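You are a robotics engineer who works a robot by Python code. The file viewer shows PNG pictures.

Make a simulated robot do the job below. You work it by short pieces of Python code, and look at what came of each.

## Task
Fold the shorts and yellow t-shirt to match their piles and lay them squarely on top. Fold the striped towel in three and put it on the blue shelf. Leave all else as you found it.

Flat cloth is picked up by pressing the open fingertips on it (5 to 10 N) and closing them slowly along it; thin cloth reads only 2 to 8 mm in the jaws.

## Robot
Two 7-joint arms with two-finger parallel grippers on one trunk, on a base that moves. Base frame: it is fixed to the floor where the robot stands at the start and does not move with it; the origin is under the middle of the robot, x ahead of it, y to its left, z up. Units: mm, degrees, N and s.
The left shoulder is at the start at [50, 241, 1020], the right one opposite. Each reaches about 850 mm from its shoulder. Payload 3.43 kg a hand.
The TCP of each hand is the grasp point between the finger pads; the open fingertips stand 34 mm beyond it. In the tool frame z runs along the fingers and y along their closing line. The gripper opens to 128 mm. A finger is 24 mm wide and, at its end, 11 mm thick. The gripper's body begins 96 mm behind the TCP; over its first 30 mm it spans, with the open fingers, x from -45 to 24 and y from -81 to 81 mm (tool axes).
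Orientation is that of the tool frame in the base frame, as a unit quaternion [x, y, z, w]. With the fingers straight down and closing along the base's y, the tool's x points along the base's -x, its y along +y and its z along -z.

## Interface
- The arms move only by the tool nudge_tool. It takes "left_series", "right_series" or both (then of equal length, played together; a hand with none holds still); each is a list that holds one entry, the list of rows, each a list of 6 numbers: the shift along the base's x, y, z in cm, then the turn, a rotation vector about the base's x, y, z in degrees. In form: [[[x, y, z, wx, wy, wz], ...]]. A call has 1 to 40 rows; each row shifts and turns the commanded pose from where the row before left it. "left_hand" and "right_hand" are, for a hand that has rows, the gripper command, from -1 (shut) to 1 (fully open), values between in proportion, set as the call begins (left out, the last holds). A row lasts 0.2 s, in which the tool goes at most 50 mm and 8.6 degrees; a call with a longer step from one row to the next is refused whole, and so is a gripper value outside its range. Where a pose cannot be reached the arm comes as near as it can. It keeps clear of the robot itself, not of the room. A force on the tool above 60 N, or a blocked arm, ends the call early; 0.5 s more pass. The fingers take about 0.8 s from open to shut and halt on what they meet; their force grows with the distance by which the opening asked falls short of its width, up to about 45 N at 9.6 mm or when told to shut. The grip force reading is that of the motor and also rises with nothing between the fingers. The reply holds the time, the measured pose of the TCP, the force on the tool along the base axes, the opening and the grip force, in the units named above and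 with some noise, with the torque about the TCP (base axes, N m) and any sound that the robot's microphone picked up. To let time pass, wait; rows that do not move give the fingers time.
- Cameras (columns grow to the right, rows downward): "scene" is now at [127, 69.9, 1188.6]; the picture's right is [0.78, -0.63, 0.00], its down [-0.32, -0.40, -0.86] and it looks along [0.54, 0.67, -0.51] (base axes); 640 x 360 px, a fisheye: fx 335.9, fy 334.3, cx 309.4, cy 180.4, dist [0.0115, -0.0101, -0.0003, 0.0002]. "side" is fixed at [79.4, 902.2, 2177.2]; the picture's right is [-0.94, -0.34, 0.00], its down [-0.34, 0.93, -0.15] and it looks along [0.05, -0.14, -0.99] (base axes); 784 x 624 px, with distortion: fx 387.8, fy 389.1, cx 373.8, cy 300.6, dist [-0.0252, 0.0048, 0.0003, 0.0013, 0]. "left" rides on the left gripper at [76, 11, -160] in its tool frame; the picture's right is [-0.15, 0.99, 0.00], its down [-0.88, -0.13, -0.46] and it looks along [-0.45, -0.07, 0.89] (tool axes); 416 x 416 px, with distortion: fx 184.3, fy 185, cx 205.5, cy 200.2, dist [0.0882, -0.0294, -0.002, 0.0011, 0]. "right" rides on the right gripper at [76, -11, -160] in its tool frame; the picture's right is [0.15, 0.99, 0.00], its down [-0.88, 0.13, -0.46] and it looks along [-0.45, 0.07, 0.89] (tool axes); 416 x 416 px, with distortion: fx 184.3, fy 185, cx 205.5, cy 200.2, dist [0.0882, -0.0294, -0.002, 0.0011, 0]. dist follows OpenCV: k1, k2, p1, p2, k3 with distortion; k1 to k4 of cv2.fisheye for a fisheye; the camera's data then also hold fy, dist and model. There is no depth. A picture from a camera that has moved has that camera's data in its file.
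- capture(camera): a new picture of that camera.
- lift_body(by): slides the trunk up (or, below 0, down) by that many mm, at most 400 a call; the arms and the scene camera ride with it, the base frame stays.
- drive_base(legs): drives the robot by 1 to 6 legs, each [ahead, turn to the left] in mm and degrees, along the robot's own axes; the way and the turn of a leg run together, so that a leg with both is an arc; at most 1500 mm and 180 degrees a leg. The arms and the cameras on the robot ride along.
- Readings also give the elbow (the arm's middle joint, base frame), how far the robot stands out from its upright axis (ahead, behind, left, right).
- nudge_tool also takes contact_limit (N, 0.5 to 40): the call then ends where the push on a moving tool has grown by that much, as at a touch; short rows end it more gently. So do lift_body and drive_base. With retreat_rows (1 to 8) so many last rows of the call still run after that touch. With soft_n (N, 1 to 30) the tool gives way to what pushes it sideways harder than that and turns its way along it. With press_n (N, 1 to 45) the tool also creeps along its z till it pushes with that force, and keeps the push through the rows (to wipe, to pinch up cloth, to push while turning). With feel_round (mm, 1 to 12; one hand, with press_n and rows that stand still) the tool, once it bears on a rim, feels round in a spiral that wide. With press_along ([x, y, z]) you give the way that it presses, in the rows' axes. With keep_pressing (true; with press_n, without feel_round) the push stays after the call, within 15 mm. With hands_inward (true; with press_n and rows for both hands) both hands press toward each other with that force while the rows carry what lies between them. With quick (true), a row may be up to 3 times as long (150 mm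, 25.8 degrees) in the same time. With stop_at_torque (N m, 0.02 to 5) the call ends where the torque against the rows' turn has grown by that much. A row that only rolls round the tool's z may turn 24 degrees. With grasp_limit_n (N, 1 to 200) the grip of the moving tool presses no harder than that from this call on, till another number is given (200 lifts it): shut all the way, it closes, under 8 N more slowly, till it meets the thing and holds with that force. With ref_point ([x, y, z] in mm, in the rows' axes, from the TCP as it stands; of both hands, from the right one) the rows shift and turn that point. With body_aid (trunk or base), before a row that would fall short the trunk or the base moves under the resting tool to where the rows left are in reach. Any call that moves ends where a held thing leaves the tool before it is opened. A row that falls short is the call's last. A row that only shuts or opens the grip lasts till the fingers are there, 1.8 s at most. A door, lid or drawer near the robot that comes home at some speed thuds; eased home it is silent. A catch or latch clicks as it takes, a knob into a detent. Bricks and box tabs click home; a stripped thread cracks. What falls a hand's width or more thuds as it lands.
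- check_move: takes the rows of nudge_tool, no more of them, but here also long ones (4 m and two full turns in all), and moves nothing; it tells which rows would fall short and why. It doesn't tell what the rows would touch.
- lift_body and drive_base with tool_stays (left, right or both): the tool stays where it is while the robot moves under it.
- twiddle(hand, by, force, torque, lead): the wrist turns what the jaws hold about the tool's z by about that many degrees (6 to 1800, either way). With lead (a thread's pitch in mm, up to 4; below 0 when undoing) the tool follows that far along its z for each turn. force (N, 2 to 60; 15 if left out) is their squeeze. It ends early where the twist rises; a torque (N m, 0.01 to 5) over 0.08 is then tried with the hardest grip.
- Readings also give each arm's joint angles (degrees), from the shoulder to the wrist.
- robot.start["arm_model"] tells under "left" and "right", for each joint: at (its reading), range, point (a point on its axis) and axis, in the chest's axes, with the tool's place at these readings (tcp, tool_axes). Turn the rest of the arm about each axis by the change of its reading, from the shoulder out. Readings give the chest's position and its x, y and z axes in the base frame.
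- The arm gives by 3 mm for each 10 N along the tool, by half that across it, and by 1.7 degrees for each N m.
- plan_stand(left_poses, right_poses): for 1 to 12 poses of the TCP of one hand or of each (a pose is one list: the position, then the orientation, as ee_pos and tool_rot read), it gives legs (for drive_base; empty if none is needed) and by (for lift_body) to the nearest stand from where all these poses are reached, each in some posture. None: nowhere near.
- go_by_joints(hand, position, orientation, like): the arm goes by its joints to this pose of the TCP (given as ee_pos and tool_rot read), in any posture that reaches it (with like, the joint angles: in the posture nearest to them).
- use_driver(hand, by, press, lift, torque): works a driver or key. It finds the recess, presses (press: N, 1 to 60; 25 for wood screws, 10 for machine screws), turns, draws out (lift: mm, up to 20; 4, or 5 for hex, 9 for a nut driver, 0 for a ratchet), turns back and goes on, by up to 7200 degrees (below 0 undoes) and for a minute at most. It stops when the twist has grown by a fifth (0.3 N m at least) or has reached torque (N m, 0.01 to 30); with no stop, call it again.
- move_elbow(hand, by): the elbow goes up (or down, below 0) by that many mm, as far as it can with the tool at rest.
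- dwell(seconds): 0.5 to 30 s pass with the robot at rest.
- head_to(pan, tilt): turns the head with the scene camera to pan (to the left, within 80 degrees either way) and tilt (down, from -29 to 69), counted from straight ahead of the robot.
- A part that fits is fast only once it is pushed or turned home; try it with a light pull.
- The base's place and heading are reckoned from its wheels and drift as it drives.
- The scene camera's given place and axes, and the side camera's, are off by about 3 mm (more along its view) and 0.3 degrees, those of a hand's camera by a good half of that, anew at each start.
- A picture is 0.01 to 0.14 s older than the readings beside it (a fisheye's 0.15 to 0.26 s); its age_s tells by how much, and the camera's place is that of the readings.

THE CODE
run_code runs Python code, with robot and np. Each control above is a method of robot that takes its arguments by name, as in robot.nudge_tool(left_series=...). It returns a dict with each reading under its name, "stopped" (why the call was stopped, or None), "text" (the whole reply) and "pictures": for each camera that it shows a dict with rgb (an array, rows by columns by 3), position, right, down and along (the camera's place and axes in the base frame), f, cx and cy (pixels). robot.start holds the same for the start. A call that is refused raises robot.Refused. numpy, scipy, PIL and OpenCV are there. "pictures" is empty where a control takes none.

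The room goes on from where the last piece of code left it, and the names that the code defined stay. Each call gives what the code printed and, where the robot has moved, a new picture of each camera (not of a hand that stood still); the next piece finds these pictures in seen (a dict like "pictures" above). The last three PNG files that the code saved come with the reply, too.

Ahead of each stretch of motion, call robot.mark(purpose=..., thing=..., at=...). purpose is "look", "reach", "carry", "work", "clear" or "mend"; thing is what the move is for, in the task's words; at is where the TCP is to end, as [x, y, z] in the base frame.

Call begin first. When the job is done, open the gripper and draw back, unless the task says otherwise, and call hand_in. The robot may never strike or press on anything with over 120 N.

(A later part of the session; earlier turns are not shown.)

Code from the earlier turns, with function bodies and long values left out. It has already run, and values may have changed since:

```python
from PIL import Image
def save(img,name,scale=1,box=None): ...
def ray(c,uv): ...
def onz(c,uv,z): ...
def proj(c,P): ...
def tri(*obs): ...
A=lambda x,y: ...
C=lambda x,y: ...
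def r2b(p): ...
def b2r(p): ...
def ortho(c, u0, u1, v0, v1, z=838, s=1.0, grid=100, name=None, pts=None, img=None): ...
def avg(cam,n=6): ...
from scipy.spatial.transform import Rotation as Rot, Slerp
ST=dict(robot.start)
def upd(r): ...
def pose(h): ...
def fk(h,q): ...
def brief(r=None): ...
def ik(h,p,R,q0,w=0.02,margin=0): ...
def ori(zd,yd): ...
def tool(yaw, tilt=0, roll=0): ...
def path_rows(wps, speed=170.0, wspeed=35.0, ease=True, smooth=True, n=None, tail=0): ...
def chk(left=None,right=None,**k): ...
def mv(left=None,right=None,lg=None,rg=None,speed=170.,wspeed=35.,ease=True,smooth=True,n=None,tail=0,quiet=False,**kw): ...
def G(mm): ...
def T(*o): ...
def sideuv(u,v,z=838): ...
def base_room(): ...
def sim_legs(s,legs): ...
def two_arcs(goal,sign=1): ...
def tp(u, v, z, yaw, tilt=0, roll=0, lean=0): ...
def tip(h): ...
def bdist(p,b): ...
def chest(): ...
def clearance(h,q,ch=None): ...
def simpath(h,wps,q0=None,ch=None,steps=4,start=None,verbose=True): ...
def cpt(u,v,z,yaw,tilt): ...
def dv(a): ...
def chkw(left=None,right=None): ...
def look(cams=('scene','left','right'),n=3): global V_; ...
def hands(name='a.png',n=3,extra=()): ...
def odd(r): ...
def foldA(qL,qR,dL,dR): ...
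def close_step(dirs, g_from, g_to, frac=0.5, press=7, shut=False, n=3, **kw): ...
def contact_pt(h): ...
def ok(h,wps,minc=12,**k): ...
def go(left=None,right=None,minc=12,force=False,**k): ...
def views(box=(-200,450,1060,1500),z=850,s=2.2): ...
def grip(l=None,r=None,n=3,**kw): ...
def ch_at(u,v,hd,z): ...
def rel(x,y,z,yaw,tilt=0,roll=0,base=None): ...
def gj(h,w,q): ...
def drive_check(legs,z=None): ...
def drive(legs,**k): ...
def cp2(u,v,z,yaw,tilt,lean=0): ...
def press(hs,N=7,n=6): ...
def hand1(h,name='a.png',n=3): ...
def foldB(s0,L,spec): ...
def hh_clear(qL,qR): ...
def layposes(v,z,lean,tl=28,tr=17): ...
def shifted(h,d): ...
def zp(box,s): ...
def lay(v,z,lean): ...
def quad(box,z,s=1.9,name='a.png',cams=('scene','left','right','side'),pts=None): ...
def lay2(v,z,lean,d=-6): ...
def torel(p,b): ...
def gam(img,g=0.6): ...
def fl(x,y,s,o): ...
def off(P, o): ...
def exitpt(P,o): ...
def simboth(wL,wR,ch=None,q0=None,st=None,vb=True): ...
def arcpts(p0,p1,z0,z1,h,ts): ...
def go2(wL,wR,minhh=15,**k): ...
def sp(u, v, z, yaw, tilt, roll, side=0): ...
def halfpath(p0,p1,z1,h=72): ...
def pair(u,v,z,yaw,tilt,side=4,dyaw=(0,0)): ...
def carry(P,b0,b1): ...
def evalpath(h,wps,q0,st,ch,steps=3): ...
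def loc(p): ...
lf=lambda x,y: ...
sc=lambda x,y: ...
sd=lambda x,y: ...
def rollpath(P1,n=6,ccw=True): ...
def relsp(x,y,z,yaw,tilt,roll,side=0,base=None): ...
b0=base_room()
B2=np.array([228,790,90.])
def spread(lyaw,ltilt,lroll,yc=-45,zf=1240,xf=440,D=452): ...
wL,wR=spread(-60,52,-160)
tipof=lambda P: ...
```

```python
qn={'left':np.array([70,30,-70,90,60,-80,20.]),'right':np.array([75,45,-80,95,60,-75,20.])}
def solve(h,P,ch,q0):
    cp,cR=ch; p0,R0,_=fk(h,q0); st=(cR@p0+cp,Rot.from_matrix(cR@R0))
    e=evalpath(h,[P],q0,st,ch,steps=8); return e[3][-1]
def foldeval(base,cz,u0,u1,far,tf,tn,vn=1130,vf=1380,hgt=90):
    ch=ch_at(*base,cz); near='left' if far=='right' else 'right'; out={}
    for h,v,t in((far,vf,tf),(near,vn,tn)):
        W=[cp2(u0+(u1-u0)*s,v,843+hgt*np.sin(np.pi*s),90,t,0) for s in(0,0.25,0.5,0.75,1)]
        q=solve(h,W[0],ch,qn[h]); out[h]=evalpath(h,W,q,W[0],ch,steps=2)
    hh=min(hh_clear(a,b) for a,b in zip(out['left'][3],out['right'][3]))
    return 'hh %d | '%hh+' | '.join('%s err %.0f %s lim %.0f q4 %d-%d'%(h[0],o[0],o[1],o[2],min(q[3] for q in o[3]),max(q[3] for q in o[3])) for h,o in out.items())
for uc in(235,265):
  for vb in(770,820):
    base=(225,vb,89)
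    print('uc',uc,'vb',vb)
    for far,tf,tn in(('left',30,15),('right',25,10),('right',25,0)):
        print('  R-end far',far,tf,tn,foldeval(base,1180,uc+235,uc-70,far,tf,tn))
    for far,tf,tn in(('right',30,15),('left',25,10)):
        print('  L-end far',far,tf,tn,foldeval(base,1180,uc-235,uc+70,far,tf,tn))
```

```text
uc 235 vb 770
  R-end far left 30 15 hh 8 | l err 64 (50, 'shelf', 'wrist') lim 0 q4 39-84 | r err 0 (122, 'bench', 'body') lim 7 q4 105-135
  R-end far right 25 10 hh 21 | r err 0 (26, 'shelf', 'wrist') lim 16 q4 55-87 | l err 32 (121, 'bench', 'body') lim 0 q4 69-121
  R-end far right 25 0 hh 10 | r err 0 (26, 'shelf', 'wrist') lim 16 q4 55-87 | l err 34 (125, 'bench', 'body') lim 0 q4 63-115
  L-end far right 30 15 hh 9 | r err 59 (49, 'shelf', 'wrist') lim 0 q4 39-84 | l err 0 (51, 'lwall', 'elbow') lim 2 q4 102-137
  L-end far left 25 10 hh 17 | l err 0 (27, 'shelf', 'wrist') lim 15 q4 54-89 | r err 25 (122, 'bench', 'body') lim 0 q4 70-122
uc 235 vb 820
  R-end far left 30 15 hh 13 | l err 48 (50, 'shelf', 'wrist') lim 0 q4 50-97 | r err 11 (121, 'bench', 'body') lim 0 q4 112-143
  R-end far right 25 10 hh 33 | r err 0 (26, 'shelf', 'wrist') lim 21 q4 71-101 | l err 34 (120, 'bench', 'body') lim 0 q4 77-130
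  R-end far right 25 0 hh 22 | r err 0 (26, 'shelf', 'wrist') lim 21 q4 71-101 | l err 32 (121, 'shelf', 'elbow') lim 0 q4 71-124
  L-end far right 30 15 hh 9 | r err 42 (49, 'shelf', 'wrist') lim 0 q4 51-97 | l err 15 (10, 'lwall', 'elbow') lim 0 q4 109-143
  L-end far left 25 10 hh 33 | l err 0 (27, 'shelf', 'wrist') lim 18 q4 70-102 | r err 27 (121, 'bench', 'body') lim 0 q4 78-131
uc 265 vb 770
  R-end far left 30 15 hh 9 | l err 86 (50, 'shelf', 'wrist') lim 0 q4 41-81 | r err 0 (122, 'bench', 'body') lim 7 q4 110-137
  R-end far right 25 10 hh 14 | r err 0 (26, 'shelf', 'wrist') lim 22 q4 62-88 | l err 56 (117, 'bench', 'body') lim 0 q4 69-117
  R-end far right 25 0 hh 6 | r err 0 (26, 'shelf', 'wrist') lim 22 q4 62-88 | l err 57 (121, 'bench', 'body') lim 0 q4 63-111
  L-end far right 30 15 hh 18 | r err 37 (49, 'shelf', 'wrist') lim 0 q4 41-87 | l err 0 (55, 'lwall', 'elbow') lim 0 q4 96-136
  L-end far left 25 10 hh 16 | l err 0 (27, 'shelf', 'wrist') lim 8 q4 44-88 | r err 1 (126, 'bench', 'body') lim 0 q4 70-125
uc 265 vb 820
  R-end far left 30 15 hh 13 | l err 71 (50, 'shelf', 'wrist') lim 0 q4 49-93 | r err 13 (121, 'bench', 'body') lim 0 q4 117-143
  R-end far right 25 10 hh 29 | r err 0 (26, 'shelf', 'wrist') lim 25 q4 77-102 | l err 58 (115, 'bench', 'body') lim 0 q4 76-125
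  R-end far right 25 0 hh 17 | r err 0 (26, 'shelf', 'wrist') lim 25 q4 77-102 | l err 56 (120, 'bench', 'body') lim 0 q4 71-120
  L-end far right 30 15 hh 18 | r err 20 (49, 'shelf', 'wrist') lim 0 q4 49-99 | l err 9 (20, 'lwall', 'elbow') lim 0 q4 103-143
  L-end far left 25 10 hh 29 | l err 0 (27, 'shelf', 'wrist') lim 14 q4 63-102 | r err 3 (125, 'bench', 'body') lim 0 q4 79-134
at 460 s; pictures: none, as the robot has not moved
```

```python
for uc in(250,280):
  for vb in(780,):
    print('uc',uc,'vb',vb)
    for hd in(76,68):
      for far,tf,tn in(('left',28,22),('right',25,15),('right',28,22)):
        print('  hd',hd,'R-end far',far,tf,tn,foldeval((228,vb,hd),1180,uc+235,uc-70,far,tf,tn))
    for hd in(95,103):
      for far,tf,tn in(('right',28,22),('left',25,15),('left',28,22)):
        print('  hd',hd,'L-end far',far,tf,tn,foldeval((228,vb,hd),1180,uc-235,uc+70,far,tf,tn))
```

```text
uc 250 vb 780
  hd 76 R-end far left 28 22 hh 52 | l err 13 (40, 'shelf', 'wrist') lim 0 q4 28-99 | r err 0 (116, 'bench', 'body') lim 10 q4 103-133
  hd 76 R-end far right 25 15 hh 3 | r err 6 (26, 'shelf', 'wrist') lim 0 q4 41-73 | l err 0 (122, 'bench', 'body') lim 0 q4 71-136
  hd 76 R-end far right 28 22 hh 11 | r err 0 (40, 'shelf', 'wrist') lim 0 q4 43-78 | l err 0 (116, 'bench', 'body') lim 0 q4 74-140
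  hd 68 R-end far left 28 22 hh 59 | l err 0 (40, 'shelf', 'wrist') lim 12 q4 41-107 | r err 0 (116, 'bench', 'body') lim 8 q4 98-126
  hd 68 R-end far right 25 15 hh -17 | r err 44 (27, 'shelf', 'wrist') lim 0 q4 43-61 | l err 0 (111, 'shelf', 'elbow') lim 0 q4 80-142
  hd 68 R-end far right 28 22 hh -2 | r err 37 (40, 'shelf', 'wrist') lim 0 q4 49-66 | l err 9 (101, 'shelf', 'elbow') lim 0 q4 82-143
  hd 95 L-end far right 28 22 hh 47 | r err 21 (40, 'shelf', 'wrist') lim 0 q4 36-93 | l err 0 (69, 'lwall', 'elbow') lim 0 q4 101-139
  hd 95 L-end far left 25 15 hh 12 | l err 0 (27, 'shelf', 'wrist') lim 3 q4 42-84 | r err 0 (122, 'bench', 'body') lim 0 q4 75-134
  hd 95 L-end far left 28 22 hh 20 | l err 0 (40, 'shelf', 'wrist') lim 5 q4 47-88 | r err 0 (116, 'bench', 'body') lim 0 q4 79-138
  hd 103 L-end far right 28 22 hh 59 | r err 0 (40, 'shelf', 'wrist') lim 7 q4 39-102 | l err 0 (93, 'lwall', 'elbow') lim 0 q4 96-133
  hd 103 L-end far left 25 15 hh 2 | l err 29 (27, 'shelf', 'wrist') lim 0 q4 44-74 | r err 0 (122, 'bench', 'body') lim 0 q4 83-140
  hd 103 L-end far left 28 22 hh 8 | l err 23 (40, 'shelf', 'wrist') lim 0 q4 46-77 | r err 5 (114, 'bench', 'body') lim 0 q4 86-143
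uc 280 vb 780
  hd 76 R-end far left 28 22 hh 44 | l err 34 (40, 'shelf', 'wrist') lim 0 q4 30-95 | r err 0 (116, 'bench', 'body') lim 9 q4 109-134
  hd 76 R-end far right 25 15 hh 1 | r err 0 (26, 'shelf', 'wrist') lim 4 q4 45-74 | l err 9 (121, 'bench', 'body') lim 0 q4 64-131
  hd 76 R-end far right 28 22 hh 10 | r err 0 (40, 'shelf', 'wrist') lim 7 q4 51-79 | l err 13 (114, 'bench', 'body') lim 0 q4 69-135
  hd 68 R-end far left 28 22 hh 58 | l err 1 (40, 'shelf', 'wrist') lim 0 q4 19-104 | r err 0 (116, 'bench', 'body') lim 13 q4 103-127
  hd 68 R-end far right 25 15 hh -27 | r err 26 (27, 'shelf', 'wrist') lim 0 q4 46-62 | l err 0 (117, 'shelf', 'elbow') lim 0 q4 70-138
  hd 68 R-end far right 28 22 hh -15 | r err 20 (40, 'shelf', 'wrist') lim 0 q4 47-67 | l err 0 (107, 'shelf', 'elbow') lim 0 q4 73-141
  hd 95 L-end far right 28 22 hh 59 | r err 1 (40, 'shelf', 'wrist') lim 0 q4 34-95 | l err 0 (73, 'lwall', 'elbow') lim 0 q4 95-138
  hd 95 L-end far left 25 15 hh 19 | l err 11 (27, 'shelf', 'wrist') lim 0 q4 38-83 | r err 0 (122, 'bench', 'body') lim 0 q4 84-137
  hd 95 L-end far left 28 22 hh 26 | l err 5 (40, 'shelf', 'wrist') lim 0 q4 40-87 | r err 0 (116, 'bench', 'body') lim 0 q4 87-142
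  hd 103 L-end far right 28 22 hh 59 | r err 0 (40, 'shelf', 'wrist') lim 15 q4 52-104 | l err 0 (99, 'lwall', 'elbow') lim 0 q4 89-131
  hd 103 L-end far left 25 15 hh 7 | l err 48 (27, 'shelf', 'wrist') lim 0 q4 43-73 | r err 0 (122, 'bench', 'body') lim 0 q4 91-143
  hd 103 L-end far left 28 22 hh 14 | l err 43 (40, 'shelf', 'wrist') lim 0 q4 48-77 | r err 19 (110, 'bench', 'body') lim 0 q4 94-143
at 460 s; pictures: none, as the robot has not moved
```

```python
b0=base_room(); B2=sim_legs(b0,[[160,0]]); print(B2)
w1L=[tp(48,1030,1170,32,50,-162),tp(44,1022,985,35,48,-165)]
w1R=[sp(501,1028,1170,90,32,-90,11),sp(498,1022,985,90,22,-90,16)]
qL,qR=simboth(w1L,w1R); chkw(w1L,w1R)
w2L=[tp(47,1290,915,38,46,-171),tp(46,1383,856,42,45,-176)]
w2R=[sp(502,1290,915,90,22,-90,15),sp(503,1383,855,90,20,-90,14)]
qq=simboth(w2L,w2R,ch=ch_at(*B2,1219),q0=(qL,qR),st=(carry(w1L[-1],b0,B2),carry(w1R[-1],b0,B2)))
```

```text
[224.94729588 781.40661807  88.8       ]
left q [ 62  84 -32 130 115 -65 154] err 0.0 elb [-322.  731. 1215.] (88, 'cartons', 'elbow')
right q [ 111   60  -70  133   90 -109  -25] err 0.0 elb [ 730.  820. 1287.] (324, 'rwall', 'elbow')
   hh 392.0 dist 441
left q [ 40  93 -55 138  91 -31 152] err 0.0 elb [-326.  696. 1227.] (96, 'cartons', 'elbow')
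right q [  90   57  -89  138   66 -101  -16] err 0.0 elb [ 721.  848. 1221.] (240, 'green', 'body')
   hh 371.0 dist 439
every row is in reach
left q [ 43  68 -57 114  81 -40 157] err 0.0 elb [-295.  939. 1132.] (64, 'cartons', 'elbow')
right q [ 83  49 -94 113  56 -87 -28] err 0.0 elb [ 694. 1037. 1193.] (110, 'shelf', 'body')
   hh 371.0 dist 441
left q [ 46  52 -59  90  80 -41 154] err 0.0 elb [-245.  997. 1085.] (55, 'lwall', 'elbow')
right q [ 79  37 -95  84  57 -75 -39] err 0.0 elb [ 643. 1077. 1167.] (61, 'shelf', 'wrist')
   hh 373.0 dist 443
at 461 s; pictures: scene, side
```

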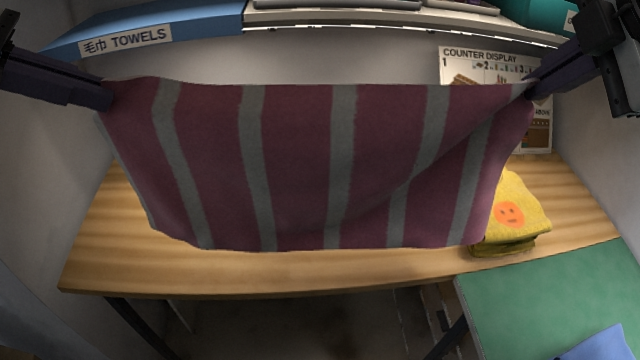

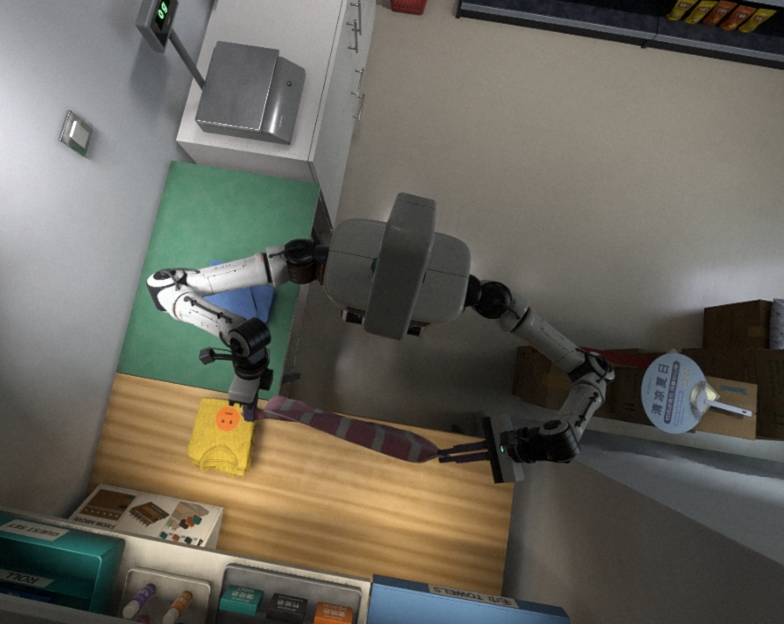

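```python
robot.mark(purpose='carry',thing='striped towel',at=w2R[-1][0].tolist())
r=go2(w1L,w1R,speed=140,quiet=True)
if r is not None:
    drive([[160,0]])
    look(['scene','side'],1)
    save(gam(V_['scene']['rgb'],0.8),'a.png',2.4)
```

```text
hh 371.0
left sim: err 0.0 clear (89, 'cartons', 'elbow') q [ 42  93 -56 138  91 -32 152]
right sim: err 0.0 clear (240, 'green', 'body') q [  90   57  -89  138   66 -101  -16]
every row is in reach
drive to [225. 781.  89.] arms (97, 'cartons', 'elbow', 'left') body 66
left room [  26.5 1172.  1006.9] tip [  47.3 1186.3  984.1] z [ 0.61  0.42 -0.67] y [ 0.41 -0.89 -0.19] F [-0.7, 0.3, -0.6] gap 4.3 gf 37.7 
    q [37.0, 92.8, -51.1, 138.0, 91.4, -31.7, 151.4] elb [-323.  860. 1227.]
right room [ 492.9 1173.6 1013.8] tip [ 501.7 1186.   983.4] z [ 0.26  0.37 -0.89] y [ 0.1  -0.93 -0.35] F [-1.6, -0.9, 1.5] gap 2.9 gf 45.0 
    q [93.6, 57.3, -92.3, 138.3, 67.1, -100.0, -15.2] elb [ 723. 1011. 1230.]
base room [223.7 785.6] hd 88.7 chest z 1219.1 out [420.0, 280.0, 620.0, 550.0] stopped None t 464.9
at 465 s; pictures: scene, right, left, side, a.png
```

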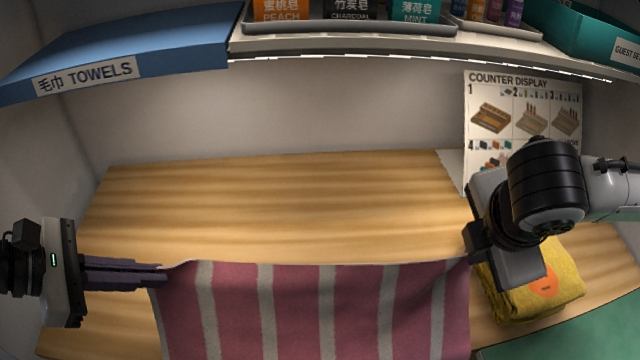

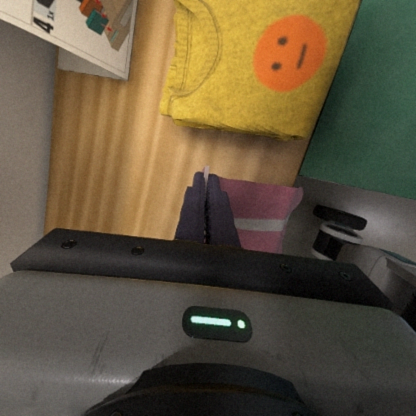

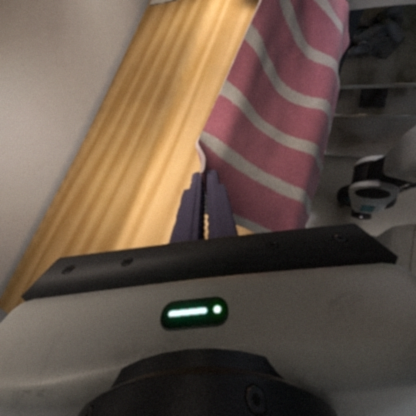

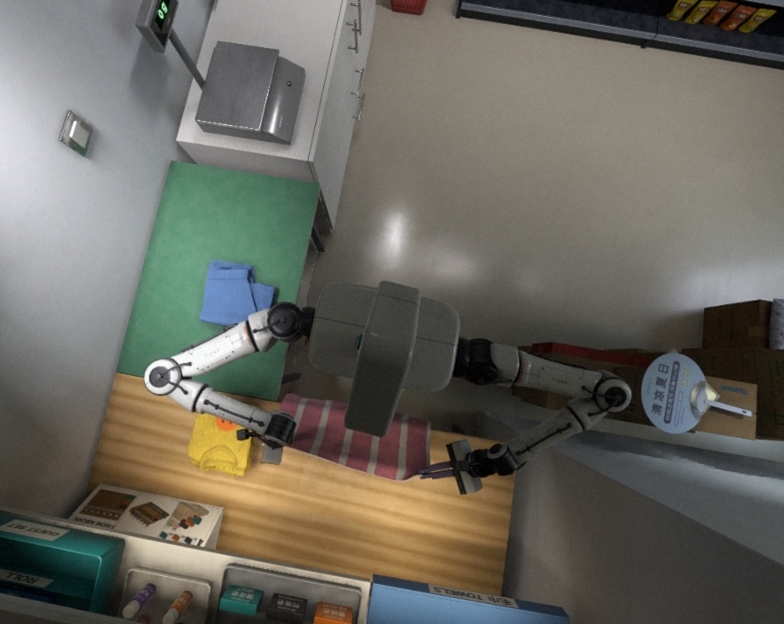

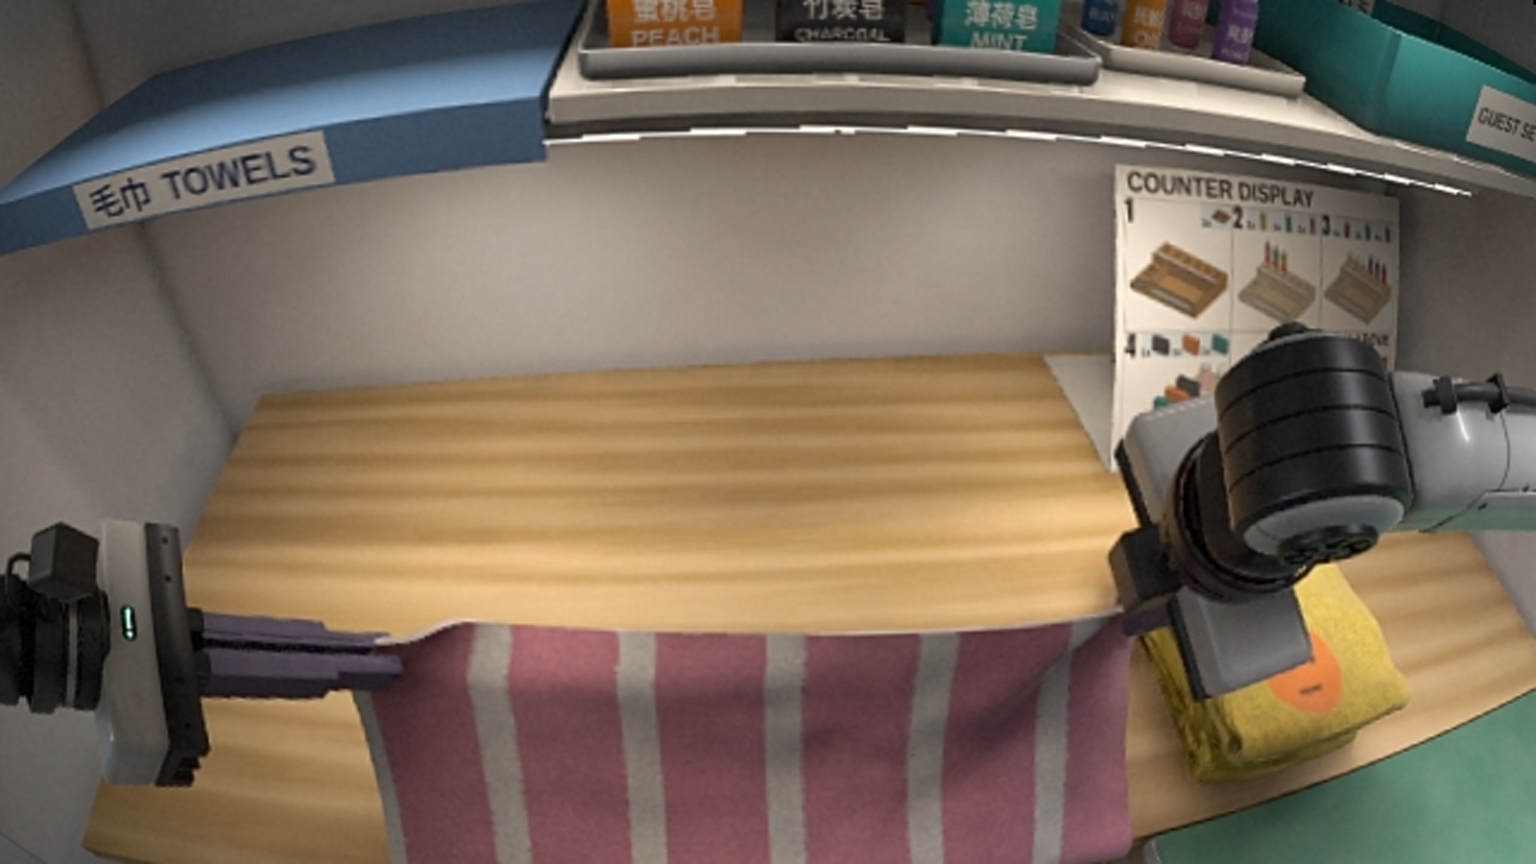

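```python
w2L=[tp(45,1290,910,38,46,-171),tp(44,1375,857,42,45,-176)]
w2R=[sp(503,1290,910,90,22,-90,15),sp(504,1375,855,90,20,-90,14)]
r=go2(w2L,w2R,speed=90)
upd(robot.head_to(pan=-3,tilt=52))
look(['scene','side','left','right'],2)
ortho(V_['scene'],-60,600,1040,1460,z=843,s=2,grid=50,name='a.png')
hands('b.png',n=2)
```

```text
hh 374.0
left sim: err 0.0 clear (56, 'lwall', 'elbow') q [ 43  54 -57  94  79 -41 155]
right sim: err 0.0 clear (66, 'shelf', 'wrist') q [ 81  39 -98  89  58 -75 -36]
every row is in reach
left room [  25.7 1356.9  882.3] tip [  43.6 1373.1  858.3] z [ 0.52  0.48 -0.71] y [ 0.63 -0.77 -0.05] F [-0.1, 0.5, 0.3] gap 4.3 gf 37.9 
    q [42.2, 54.1, -55.6, 94.3, 78.0, -41.8, 155.6] elb [-252.  988. 1082.]
right room [ 496.2 1361.9  887.3] tip [ 504.  1373.6  856.4] z [ 0.23  0.34 -0.91] y [ 0.09 -0.94 -0.33] F [0.9, -1.3, 2.2] gap 2.9 gf 44.9 
    q [80.6, 38.7, -97.6, 88.7, 57.6, -75.1, -36.2] elb [ 653. 1079. 1175.]
base room [223.7 785.8] hd 88.7 chest z 1219.0 out [610.0, 280.0, 550.0, 490.0] stopped None t 470.6
at 472 s; pictures: scene, right, left, side, a.png, b.png
```

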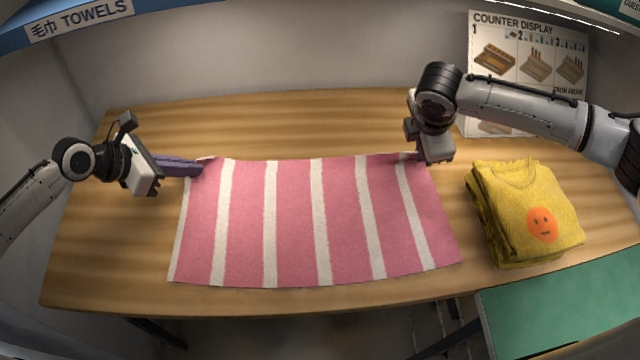

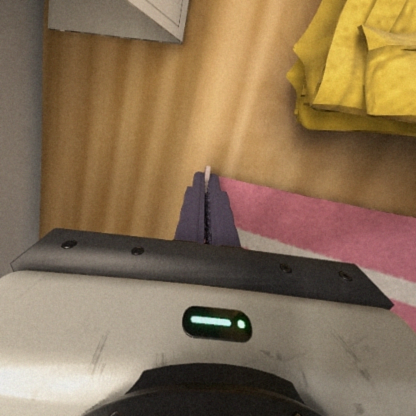

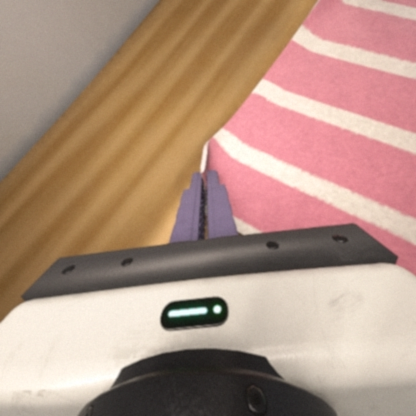

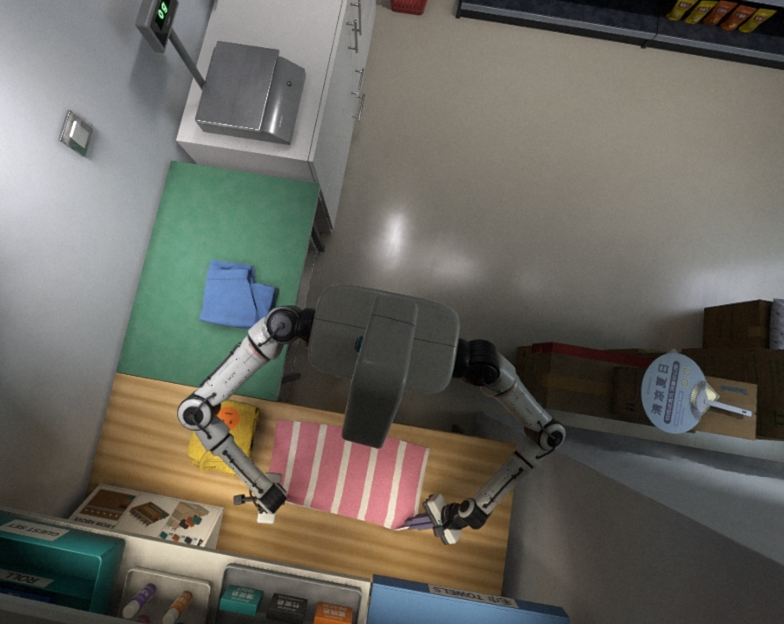

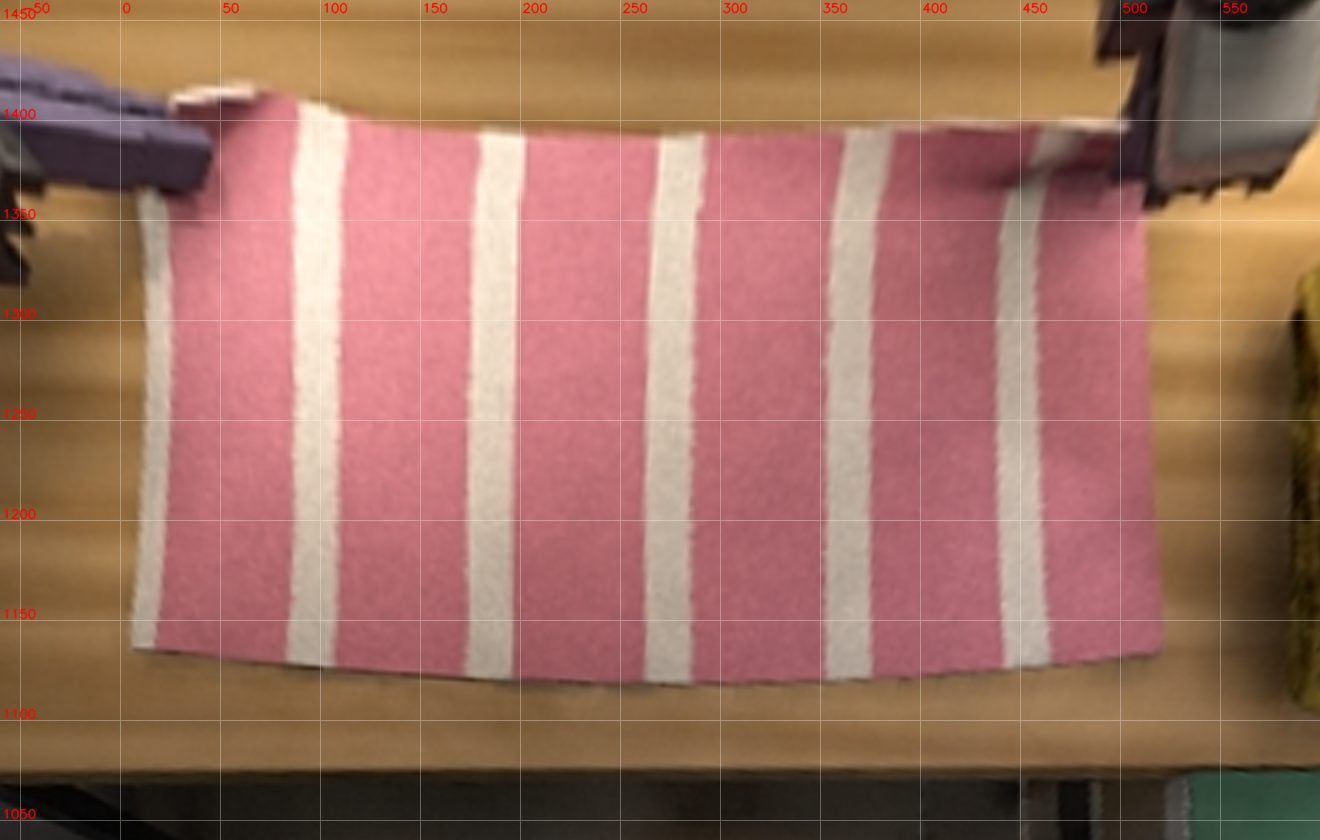

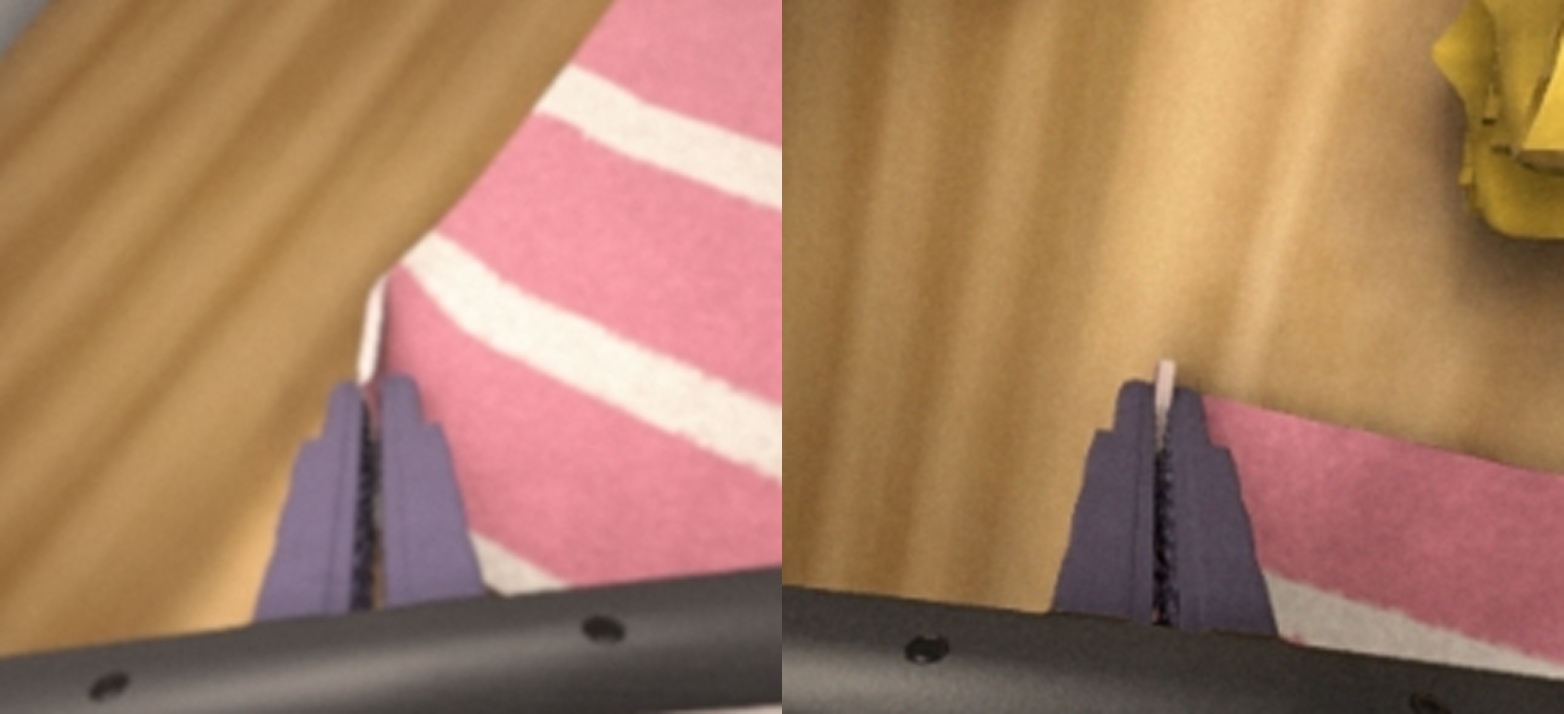

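```python
wL=[tp(32,1387,864,42,45,-176),tp(18,1402,884,45,44,-172),tp(40,1370,935,58,38,-140)]
wR=[sp(505,1394,862,90,24,-90,12),sp(507,1410,880,90,30,-86,9),sp(505,1350,930,90,28,-62,4)]
simboth(wL,wR)
robot.mark(purpose='clear',thing='striped towel',at=wR[-1][0].tolist())
grip(l=20,r=20,n=3)
r=go2(wL,wR,speed=70,wspeed=40)
look(['scene'],3)
ortho(V_['scene'],-60,600,1040,1460,z=843,s=2,grid=50,name='a.png')
```

```text
left q [ 44  53 -55  91  82 -44 151] err 0.0 elb [-248.  994. 1084.] (57, 'lwall', 'elbow')
right q [ 80  40 -97  88  56 -71 -37] err 0.0 elb [ 658. 1075. 1174.] (63, 'shelf', 'wrist')
   hh 397.0 dist 459
left q [ 47  53 -55  90  80 -47 151] err 0.0 elb [-249. 1001. 1093.] (53, 'lwall', 'elbow')
right q [ 80  43 -95  91  52 -66 -31] err 0.0 elb [ 673. 1062. 1175.] (63, 'shelf', 'wrist')
   hh 419.0 dist 477
left q [ 55  55 -59 107  61 -60 157] err 0.0 elb [-254. 1011. 1118.] (44, 'lwall', 'elbow')
right q [ 81  54 -88 107  58 -73  -6] err 0.0 elb [ 712. 1023. 1188.] (63, 'shelf', 'wrist')
   hh 361.0 dist 457
hh 361.0
left sim: err 0.0 clear (44, 'lwall', 'elbow') q [ 55  55 -59 107  61 -60 157]
right sim: err 0.0 clear (63, 'shelf', 'wrist') q [ 81  54 -88 107  58 -73  -6]
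every row is in reach
left room [  28.6 1352.9  962.4] tip [  39.8 1370.7  935.7] z [ 0.33  0.52 -0.79] y [ 0.38 -0.84 -0.4 ] F [-1.4, 0.5, -0.4] gap 20.5 gf 0.2 
    q [54.7, 54.9, -58.1, 107.1, 61.5, -60.3, 156.8] elb [-253. 1011. 1117.]
right room [ 502.6 1333.6  959.7] tip [ 504.6 1349.6  929.7] z [ 0.06  0.47 -0.88] y [-0.44 -0.78 -0.44] F [0.0, -0.2, 0.4] gap 19.8 gf 0.1 
    q [80.4, 54.0, -87.4, 107.2, 57.9, -73.1, -6.3] elb [ 712. 1023. 1187.]
base room [223.7 785.8] hd 88.7 chest z 1219.1 out [600.0, 280.0, 560.0, 540.0] stopped None t 475.4
at 475 s; pictures: scene, right, left, side, a.png
```

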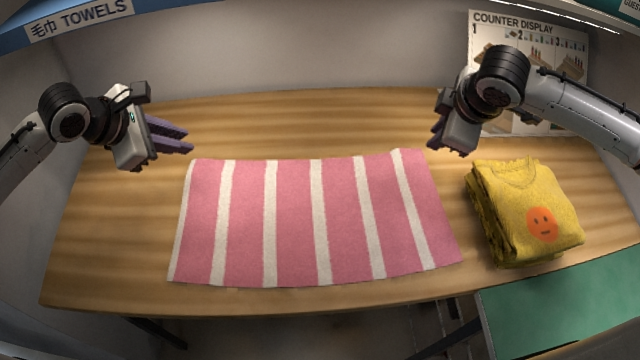

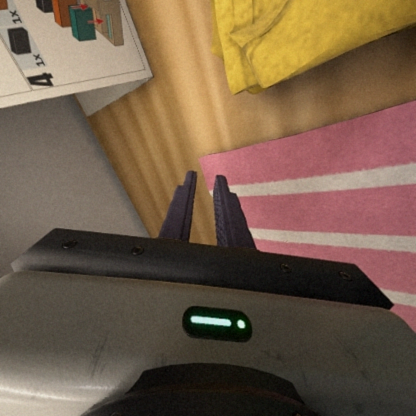

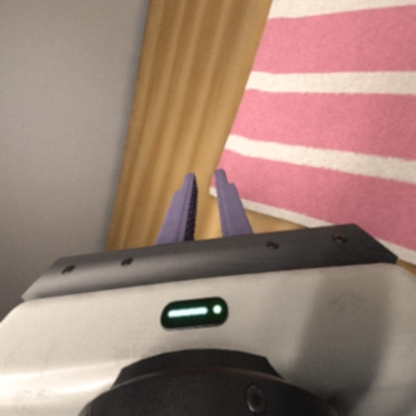

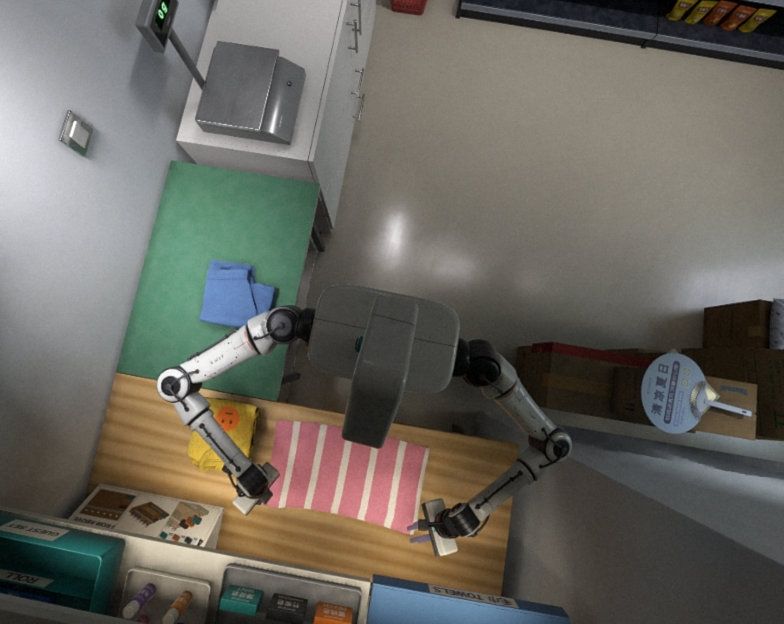

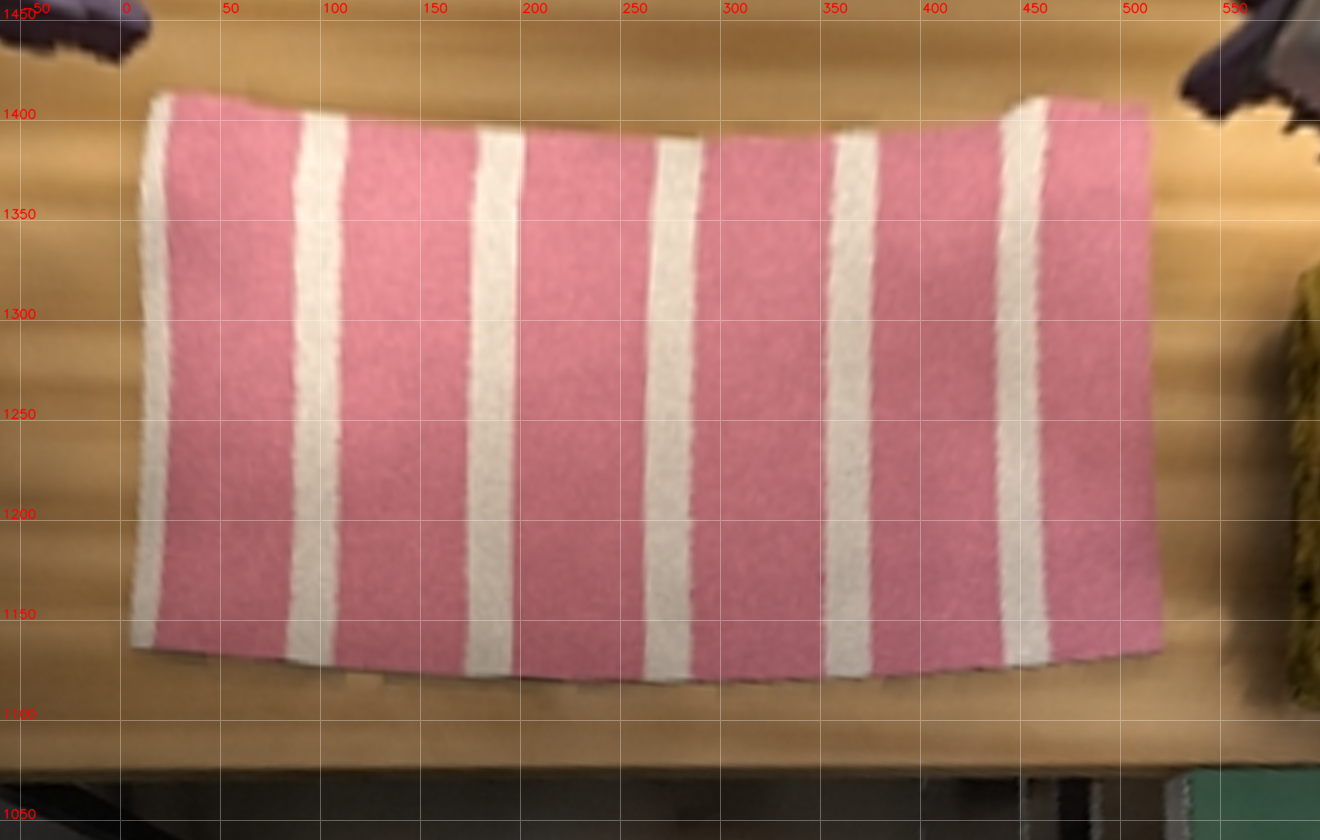

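```python
b0=base_room(); B3=np.array([b0[0],b0[1],67.])
hovL=cp2(490,1330,900,90,29,-4); hovR=cp2(490,1150,935,90,19,-4)
preL=carry(hovL,B3,b0); preR=carry(hovR,B3,b0); print(tipof(preL).round(),tipof(preR).round())
wL=[tp(130,1360,945,78,33,-68),preL]; wR=[sp(450,1275,945,95,22,-25,0),preR]
qL,qR=simboth(wL,wR); chkw(wL,wR)
def foldpath(p0,p1,tilt,lean0,lean1,h,z1=848,yaw=(90,90)):
    W=[]
    for s in(0.06,0.2,0.4,0.6,0.8,0.94,1):
        a=np.pi*s; x=(1-np.cos(a))/2 if False else s
        W.append(cp2(p0[0]+(p1[0]-p0[0])*x,p0[1]+(p1[1]-p0[1])*x,842+(z1-842)*x+h*np.sqrt(max(0,1-(2*x-1)**2))**1.3,yaw[0]+(yaw[1]-yaw[0])*x,tilt,lean0+(lean1-lean0)*x))
    return W
fL=[cp2(500,1383,843,90,28,-4)]+foldpath((483,1383),(220,1372),28,-4,0,75); fR=[cp2(505,1156,843,90,19,-4)]+foldpath((488,1156),(220,1144),19,-4,0,75)
qq=simboth(fL,fR,ch=ch_at(*B3,1219),q0=(qL,qR),st=(hovL,hovR))
```

```text
[ 266. 1400.  906.] [ 332. 1233.  939.]
left q [ 71  36 -75 108  48 -80 127] err 0.0 elb [-174. 1096. 1137.] (48, 'lwall', 'elbow')
right q [ 78  55 -81 119  65 -81  33] err 0.0 elb [ 715. 1018. 1183.] (71, 'shelf', 'body')
   hh 162.0 dist 331
left q [ 80 -11 -90  52  52 -88  89] err 0.0 elb [  71. 1137. 1168.] (36, 'shelf', 'wrist')
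right q [ 76  42 -79 120  69 -82  54] err 0.0 elb [ 666. 1066. 1164.] (104, 'shelf', 'body')
   hh -11.0 dist 189
every row is in reach
left q [ 75 -23 -90  17  52 -71  73] err 7.2 elb [ 254. 1119. 1148.] (85, 'card', 'body')
right q [ 67  43 -85 114  58 -71  49] err 0.0 elb [ 733.  865. 1126.] (113, 'bench', 'body')
   hh 25.0 dist 228
left q [ 78 -10 -90  41  52 -80  80] err 2.5 elb [ 203. 1170. 1156.] (67, 'shelf', 'wrist')
right q [ 69  39 -84 117  59 -77  55] err 0.0 elb [ 722.  888. 1131.] (118, 'bench', 'body')
   hh 29.0 dist 228
left q [ 80   1 -89  60  53 -86  85] err 0.0 elb [ 152. 1203. 1167.] (52, 'shelf', 'wrist')
right q [ 72  32 -83 119  60 -83  62] err 0.0 elb [ 704.  919. 1139.] (146, 'bench', 'body')
   hh 29.0 dist 228
left q [ 81  13 -88  77  54 -89  88] err 0.0 elb [  91. 1225. 1173.] (46, 'shelf', 'wrist')
right q [ 74  22 -83 118  60 -89  70] err 0.0 elb [ 668.  960. 1142.] (174, 'bench', 'body')
   hh 29.0 dist 228
left q [ 81  24 -88  90  54 -90  89] err 0.0 elb [  34. 1233. 1173.] (46, 'shelf', 'wrist')
right q [ 75  12 -85 115  59 -92  76] err 0.0 elb [ 622.  994. 1140.] (191, 'bench', 'body')
   hh 29.0 dist 228
left q [ 79  34 -88  99  52 -87  90] err 0.0 elb [ -22. 1229. 1167.] (49, 'shelf', 'wrist')
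right q [ 73   2 -88 109  56 -94  81] err 0.0 elb [ 571. 1016. 1131.] (178, 'bench', 'body')
   hh 30.0 dist 229
left q [ 76  41 -90 104  49 -83  90] err 0.0 elb [ -59. 1220. 1158.] (58, 'shelf', 'wrist')
right q [ 71  -5 -91 103  52 -92  84] err 0.0 elb [ 534. 1023. 1117.] (152, 'bench', 'body')
   hh 30.0 dist 229
left q [ 73  43 -92 104  46 -79  91] err 0.0 elb [ -72. 1213. 1148.] (74, 'shelf', 'wrist')
right q [ 68  -8 -95  99  50 -90  84] err 0.0 elb [ 517. 1022. 1105.] (124, 'bench', 'body')
   hh 30.0 dist 229
at 475 s; pictures: scene, side
```

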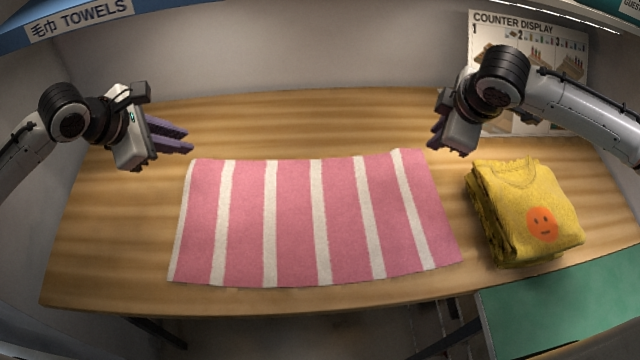

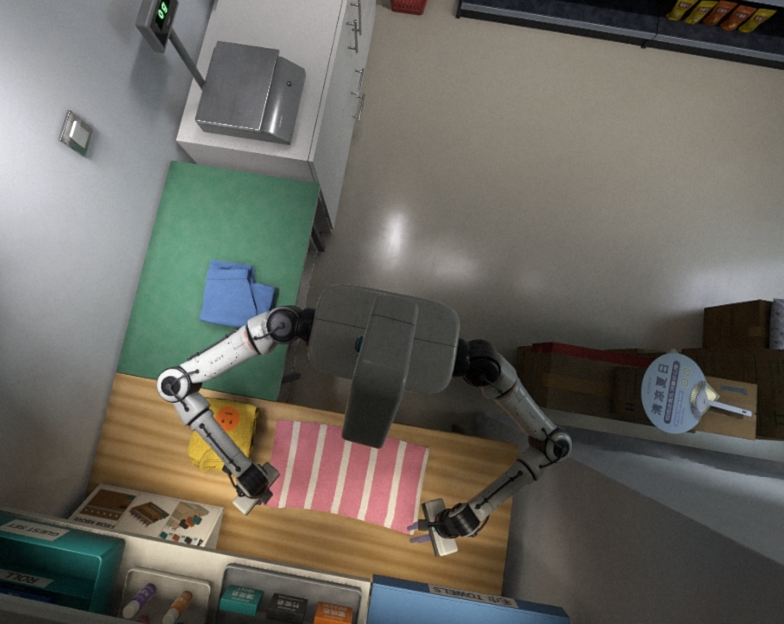

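```python
legs=[[20,-25]]; B3=sim_legs(b0,legs); print(B3); drive_check(legs)
hovL=cp2(420,1360,900,85,31,-4); hovR=cp2(490,1150,935,88,23,-4)
preL=carry(hovL,B3,b0); preR=carry(hovR,B3,b0); print(tipof(preL).round(),tipof(preR).round())
wL=[tp(95,1370,935,80,34,-70),preL]; wR=[sp(440,1270,945,98,24,-28,0),preR]
qL,qR=simboth(wL,wR); chkw(wL,wR)
fL=[cp2(500,1381,843,90,30,-4)]+foldpath((483,1381),(220,1372),30,-4,0,75)[2::2]; fR=[cp2(505,1156,843,90,24,-4)]+foldpath((488,1156),(220,1144),24,-4,0,75)[2::2]
qq=simboth(fL,fR,ch=ch_at(*B3,1219),q0=(qL,qR),st=(hovL,hovR))
```

```text
[228.39237012 805.03534647  63.7       ]
drive to [228. 805.  64.] arms (4, 'shelf', 'wrist', 'left') body 29
[ 159. 1379.  906.] [ 311. 1219.  940.]
left q [ 68  41 -74 108  47 -77 127] err 0.0 elb [-195. 1079. 1132.] (46, 'lwall', 'elbow')
right q [ 78  56 -82 122  63 -79  30] err 0.0 elb [ 718. 1015. 1182.] (72, 'shelf', 'body')
   hh 187.0 dist 360
left q [ 79  13 -90  83  49 -92  94] err 0.0 elb [ -54. 1145. 1161.] (62, 'shelf', 'wrist')
right q [ 74  41 -80 125  63 -81  58] err 0.0 elb [ 662. 1068. 1156.] (111, 'shelf', 'body')
   hh 24.0 dist 231
every row is in reach
left q [ 75 -11 -91  40  48 -80  86] err 0.0 elb [ 233. 1181. 1140.] (66, 'shelf', 'elbow')
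right q [ 65  43 -86 119  51 -69  52] err 0.0 elb [ 740.  850. 1118.] (108, 'bench', 'body')
   hh 34.0 dist 228
left q [ 80  20 -88  88  51 -93  95] err 0.0 elb [  89. 1258. 1169.] (46, 'shelf', 'elbow')
right q [ 71  21 -84 124  53 -90  72] err 0.0 elb [ 674.  956. 1126.] (121, 'bench', 'body')
   hh 35.0 dist 230
left q [ 78  40 -89 109  49 -90  96] err 0.0 elb [ -23. 1257. 1165.] (42, 'shelf', 'elbow')
right q [ 70  -1 -89 114  48 -97  84] err 0.0 elb [ 573. 1014. 1111.] (173, 'bench', 'body')
   hh 36.0 dist 231
left q [ 71  49 -93 113  42 -82  97] err 0.0 elb [ -74. 1239. 1149.] (51, 'shelf', 'elbow')
right q [ 64 -10 -97 104  41 -93  87] err 0.0 elb [ 519. 1019. 1086.] (119, 'bench', 'body')
   hh 37.0 dist 231
at 475 s; pictures: scene, side
```

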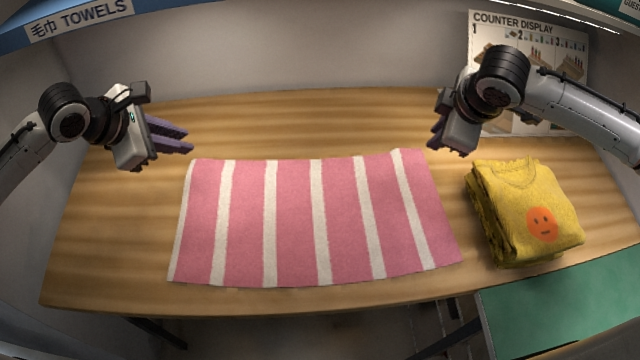

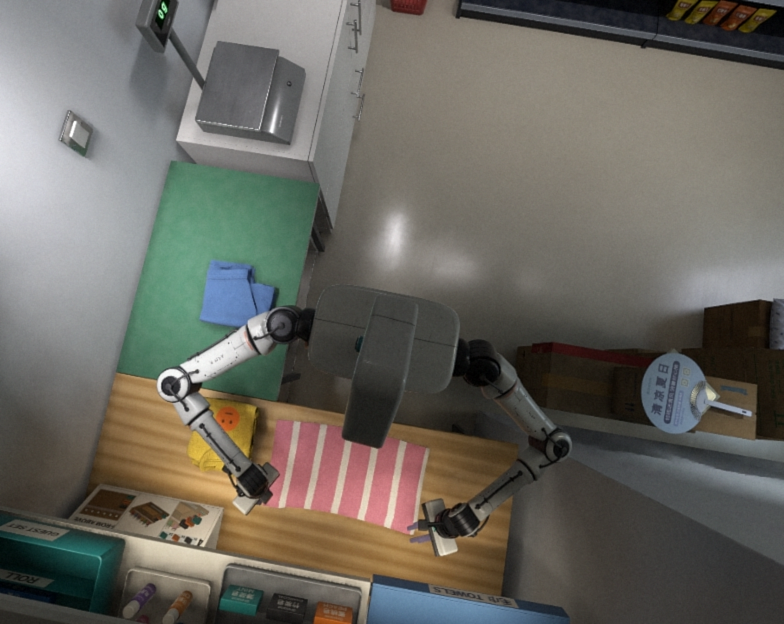

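```python
robot.mark(purpose='reach',thing='striped towel',at=cp2(505,1156,843,90,24,-4)[0].tolist())
r=go2(wL,wR,lg=G(38),rg=G(38),wspeed=40,quiet=True)
if r is not None and drive(legs) is not None:
    r=go2([cp2(499,1381,866,90,30,-4)],[cp2(504,1157,866,92,24,-4)],speed=120)
    look(['scene','left','right'],3)
    a=ortho(V_['left'],430,570,1320,1440,z=843,s=5,grid=20); b=ortho(V_['right'],430,570,1100,1220,z=843,s=5,grid=20)
    Image.fromarray(np.hstack([a,b])).save('a.png')
```

```text
hh 24.0
left sim: err 0.0 clear (46, 'lwall', 'elbow') q [ 79  13 -90  83  49 -92  94]
right sim: err 0.0 clear (72, 'shelf', 'body') q [ 74  41 -80 125  63 -81  58]
every row is in reach
drive to [228. 805.  64.] arms (57, 'shelf', 'elbow', 'left') body 29
left room [ 419.9 1355.   935.8] tip [ 419.  1372.8  906.8] z [-0.03  0.52 -0.85] y [-1.    0.05  0.06] F [-0.1, 0.5, 0.2] gap 38.5 gf 0.0 
    q [79.4, 12.5, -90.8, 83.2, 49.1, -91.6, 94.4] elb [ 127. 1250. 1163.]
right room [ 490.2 1150.   971.1] tip [ 488.5 1163.4  939.9] z [-0.05  0.39 -0.92] y [-1.    0.    0.06] F [-0.9, 0.0, 1.2] gap 37.8 gf 0.2 
    q [74.4, 40.5, -79.9, 125.5, 62.5, -81.5, 58.5] elb [ 743.  879. 1156.]
base room [229.4 809.1] hd 63.9 chest z 1219.4 out [610.0, 280.0, 350.0, 490.0] stopped None t 480.7
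hh 32.0
left sim: err 0.0 clear (77, 'shelf', 'elbow') q [ 77  -9 -91  46  49 -83  87]
right sim: err 0.0 clear (131, 'bench', 'body') q [ 67  44 -85 121  54 -70  51]
every row is in reach
left room [ 501.5 1373.9  901.4] tip [ 499.1 1390.7  872. ] z [-0.07  0.5  -0.87] y [-1.   -0.03  0.06] F [-0.6, 0.5, 1.1] gap 38.5 gf 0.0 
    q [76.5, -8.8, -89.7, 45.8, 48.5, -83.2, 86.4] elb [ 227. 1194. 1149.]
right room [ 506.9 1154.2  901.2] tip [ 504.  1167.9  870.2] z [-0.08  0.4  -0.91] y [-1.   -0.06  0.06] F [-3.0, -0.3, 2.0] gap 37.8 gf 0.0 
    q [66.2, 43.8, -84.3, 121.2, 53.9, -70.8, 50.3] elb [ 746.  853. 1125.]
base room [229.4 809.1] hd 63.8 chest z 1219.4 out [660.0, 280.0, 300.0, 500.0] stopped None t 482.4
at 482 s; pictures: scene, right, left, side, a.png
```

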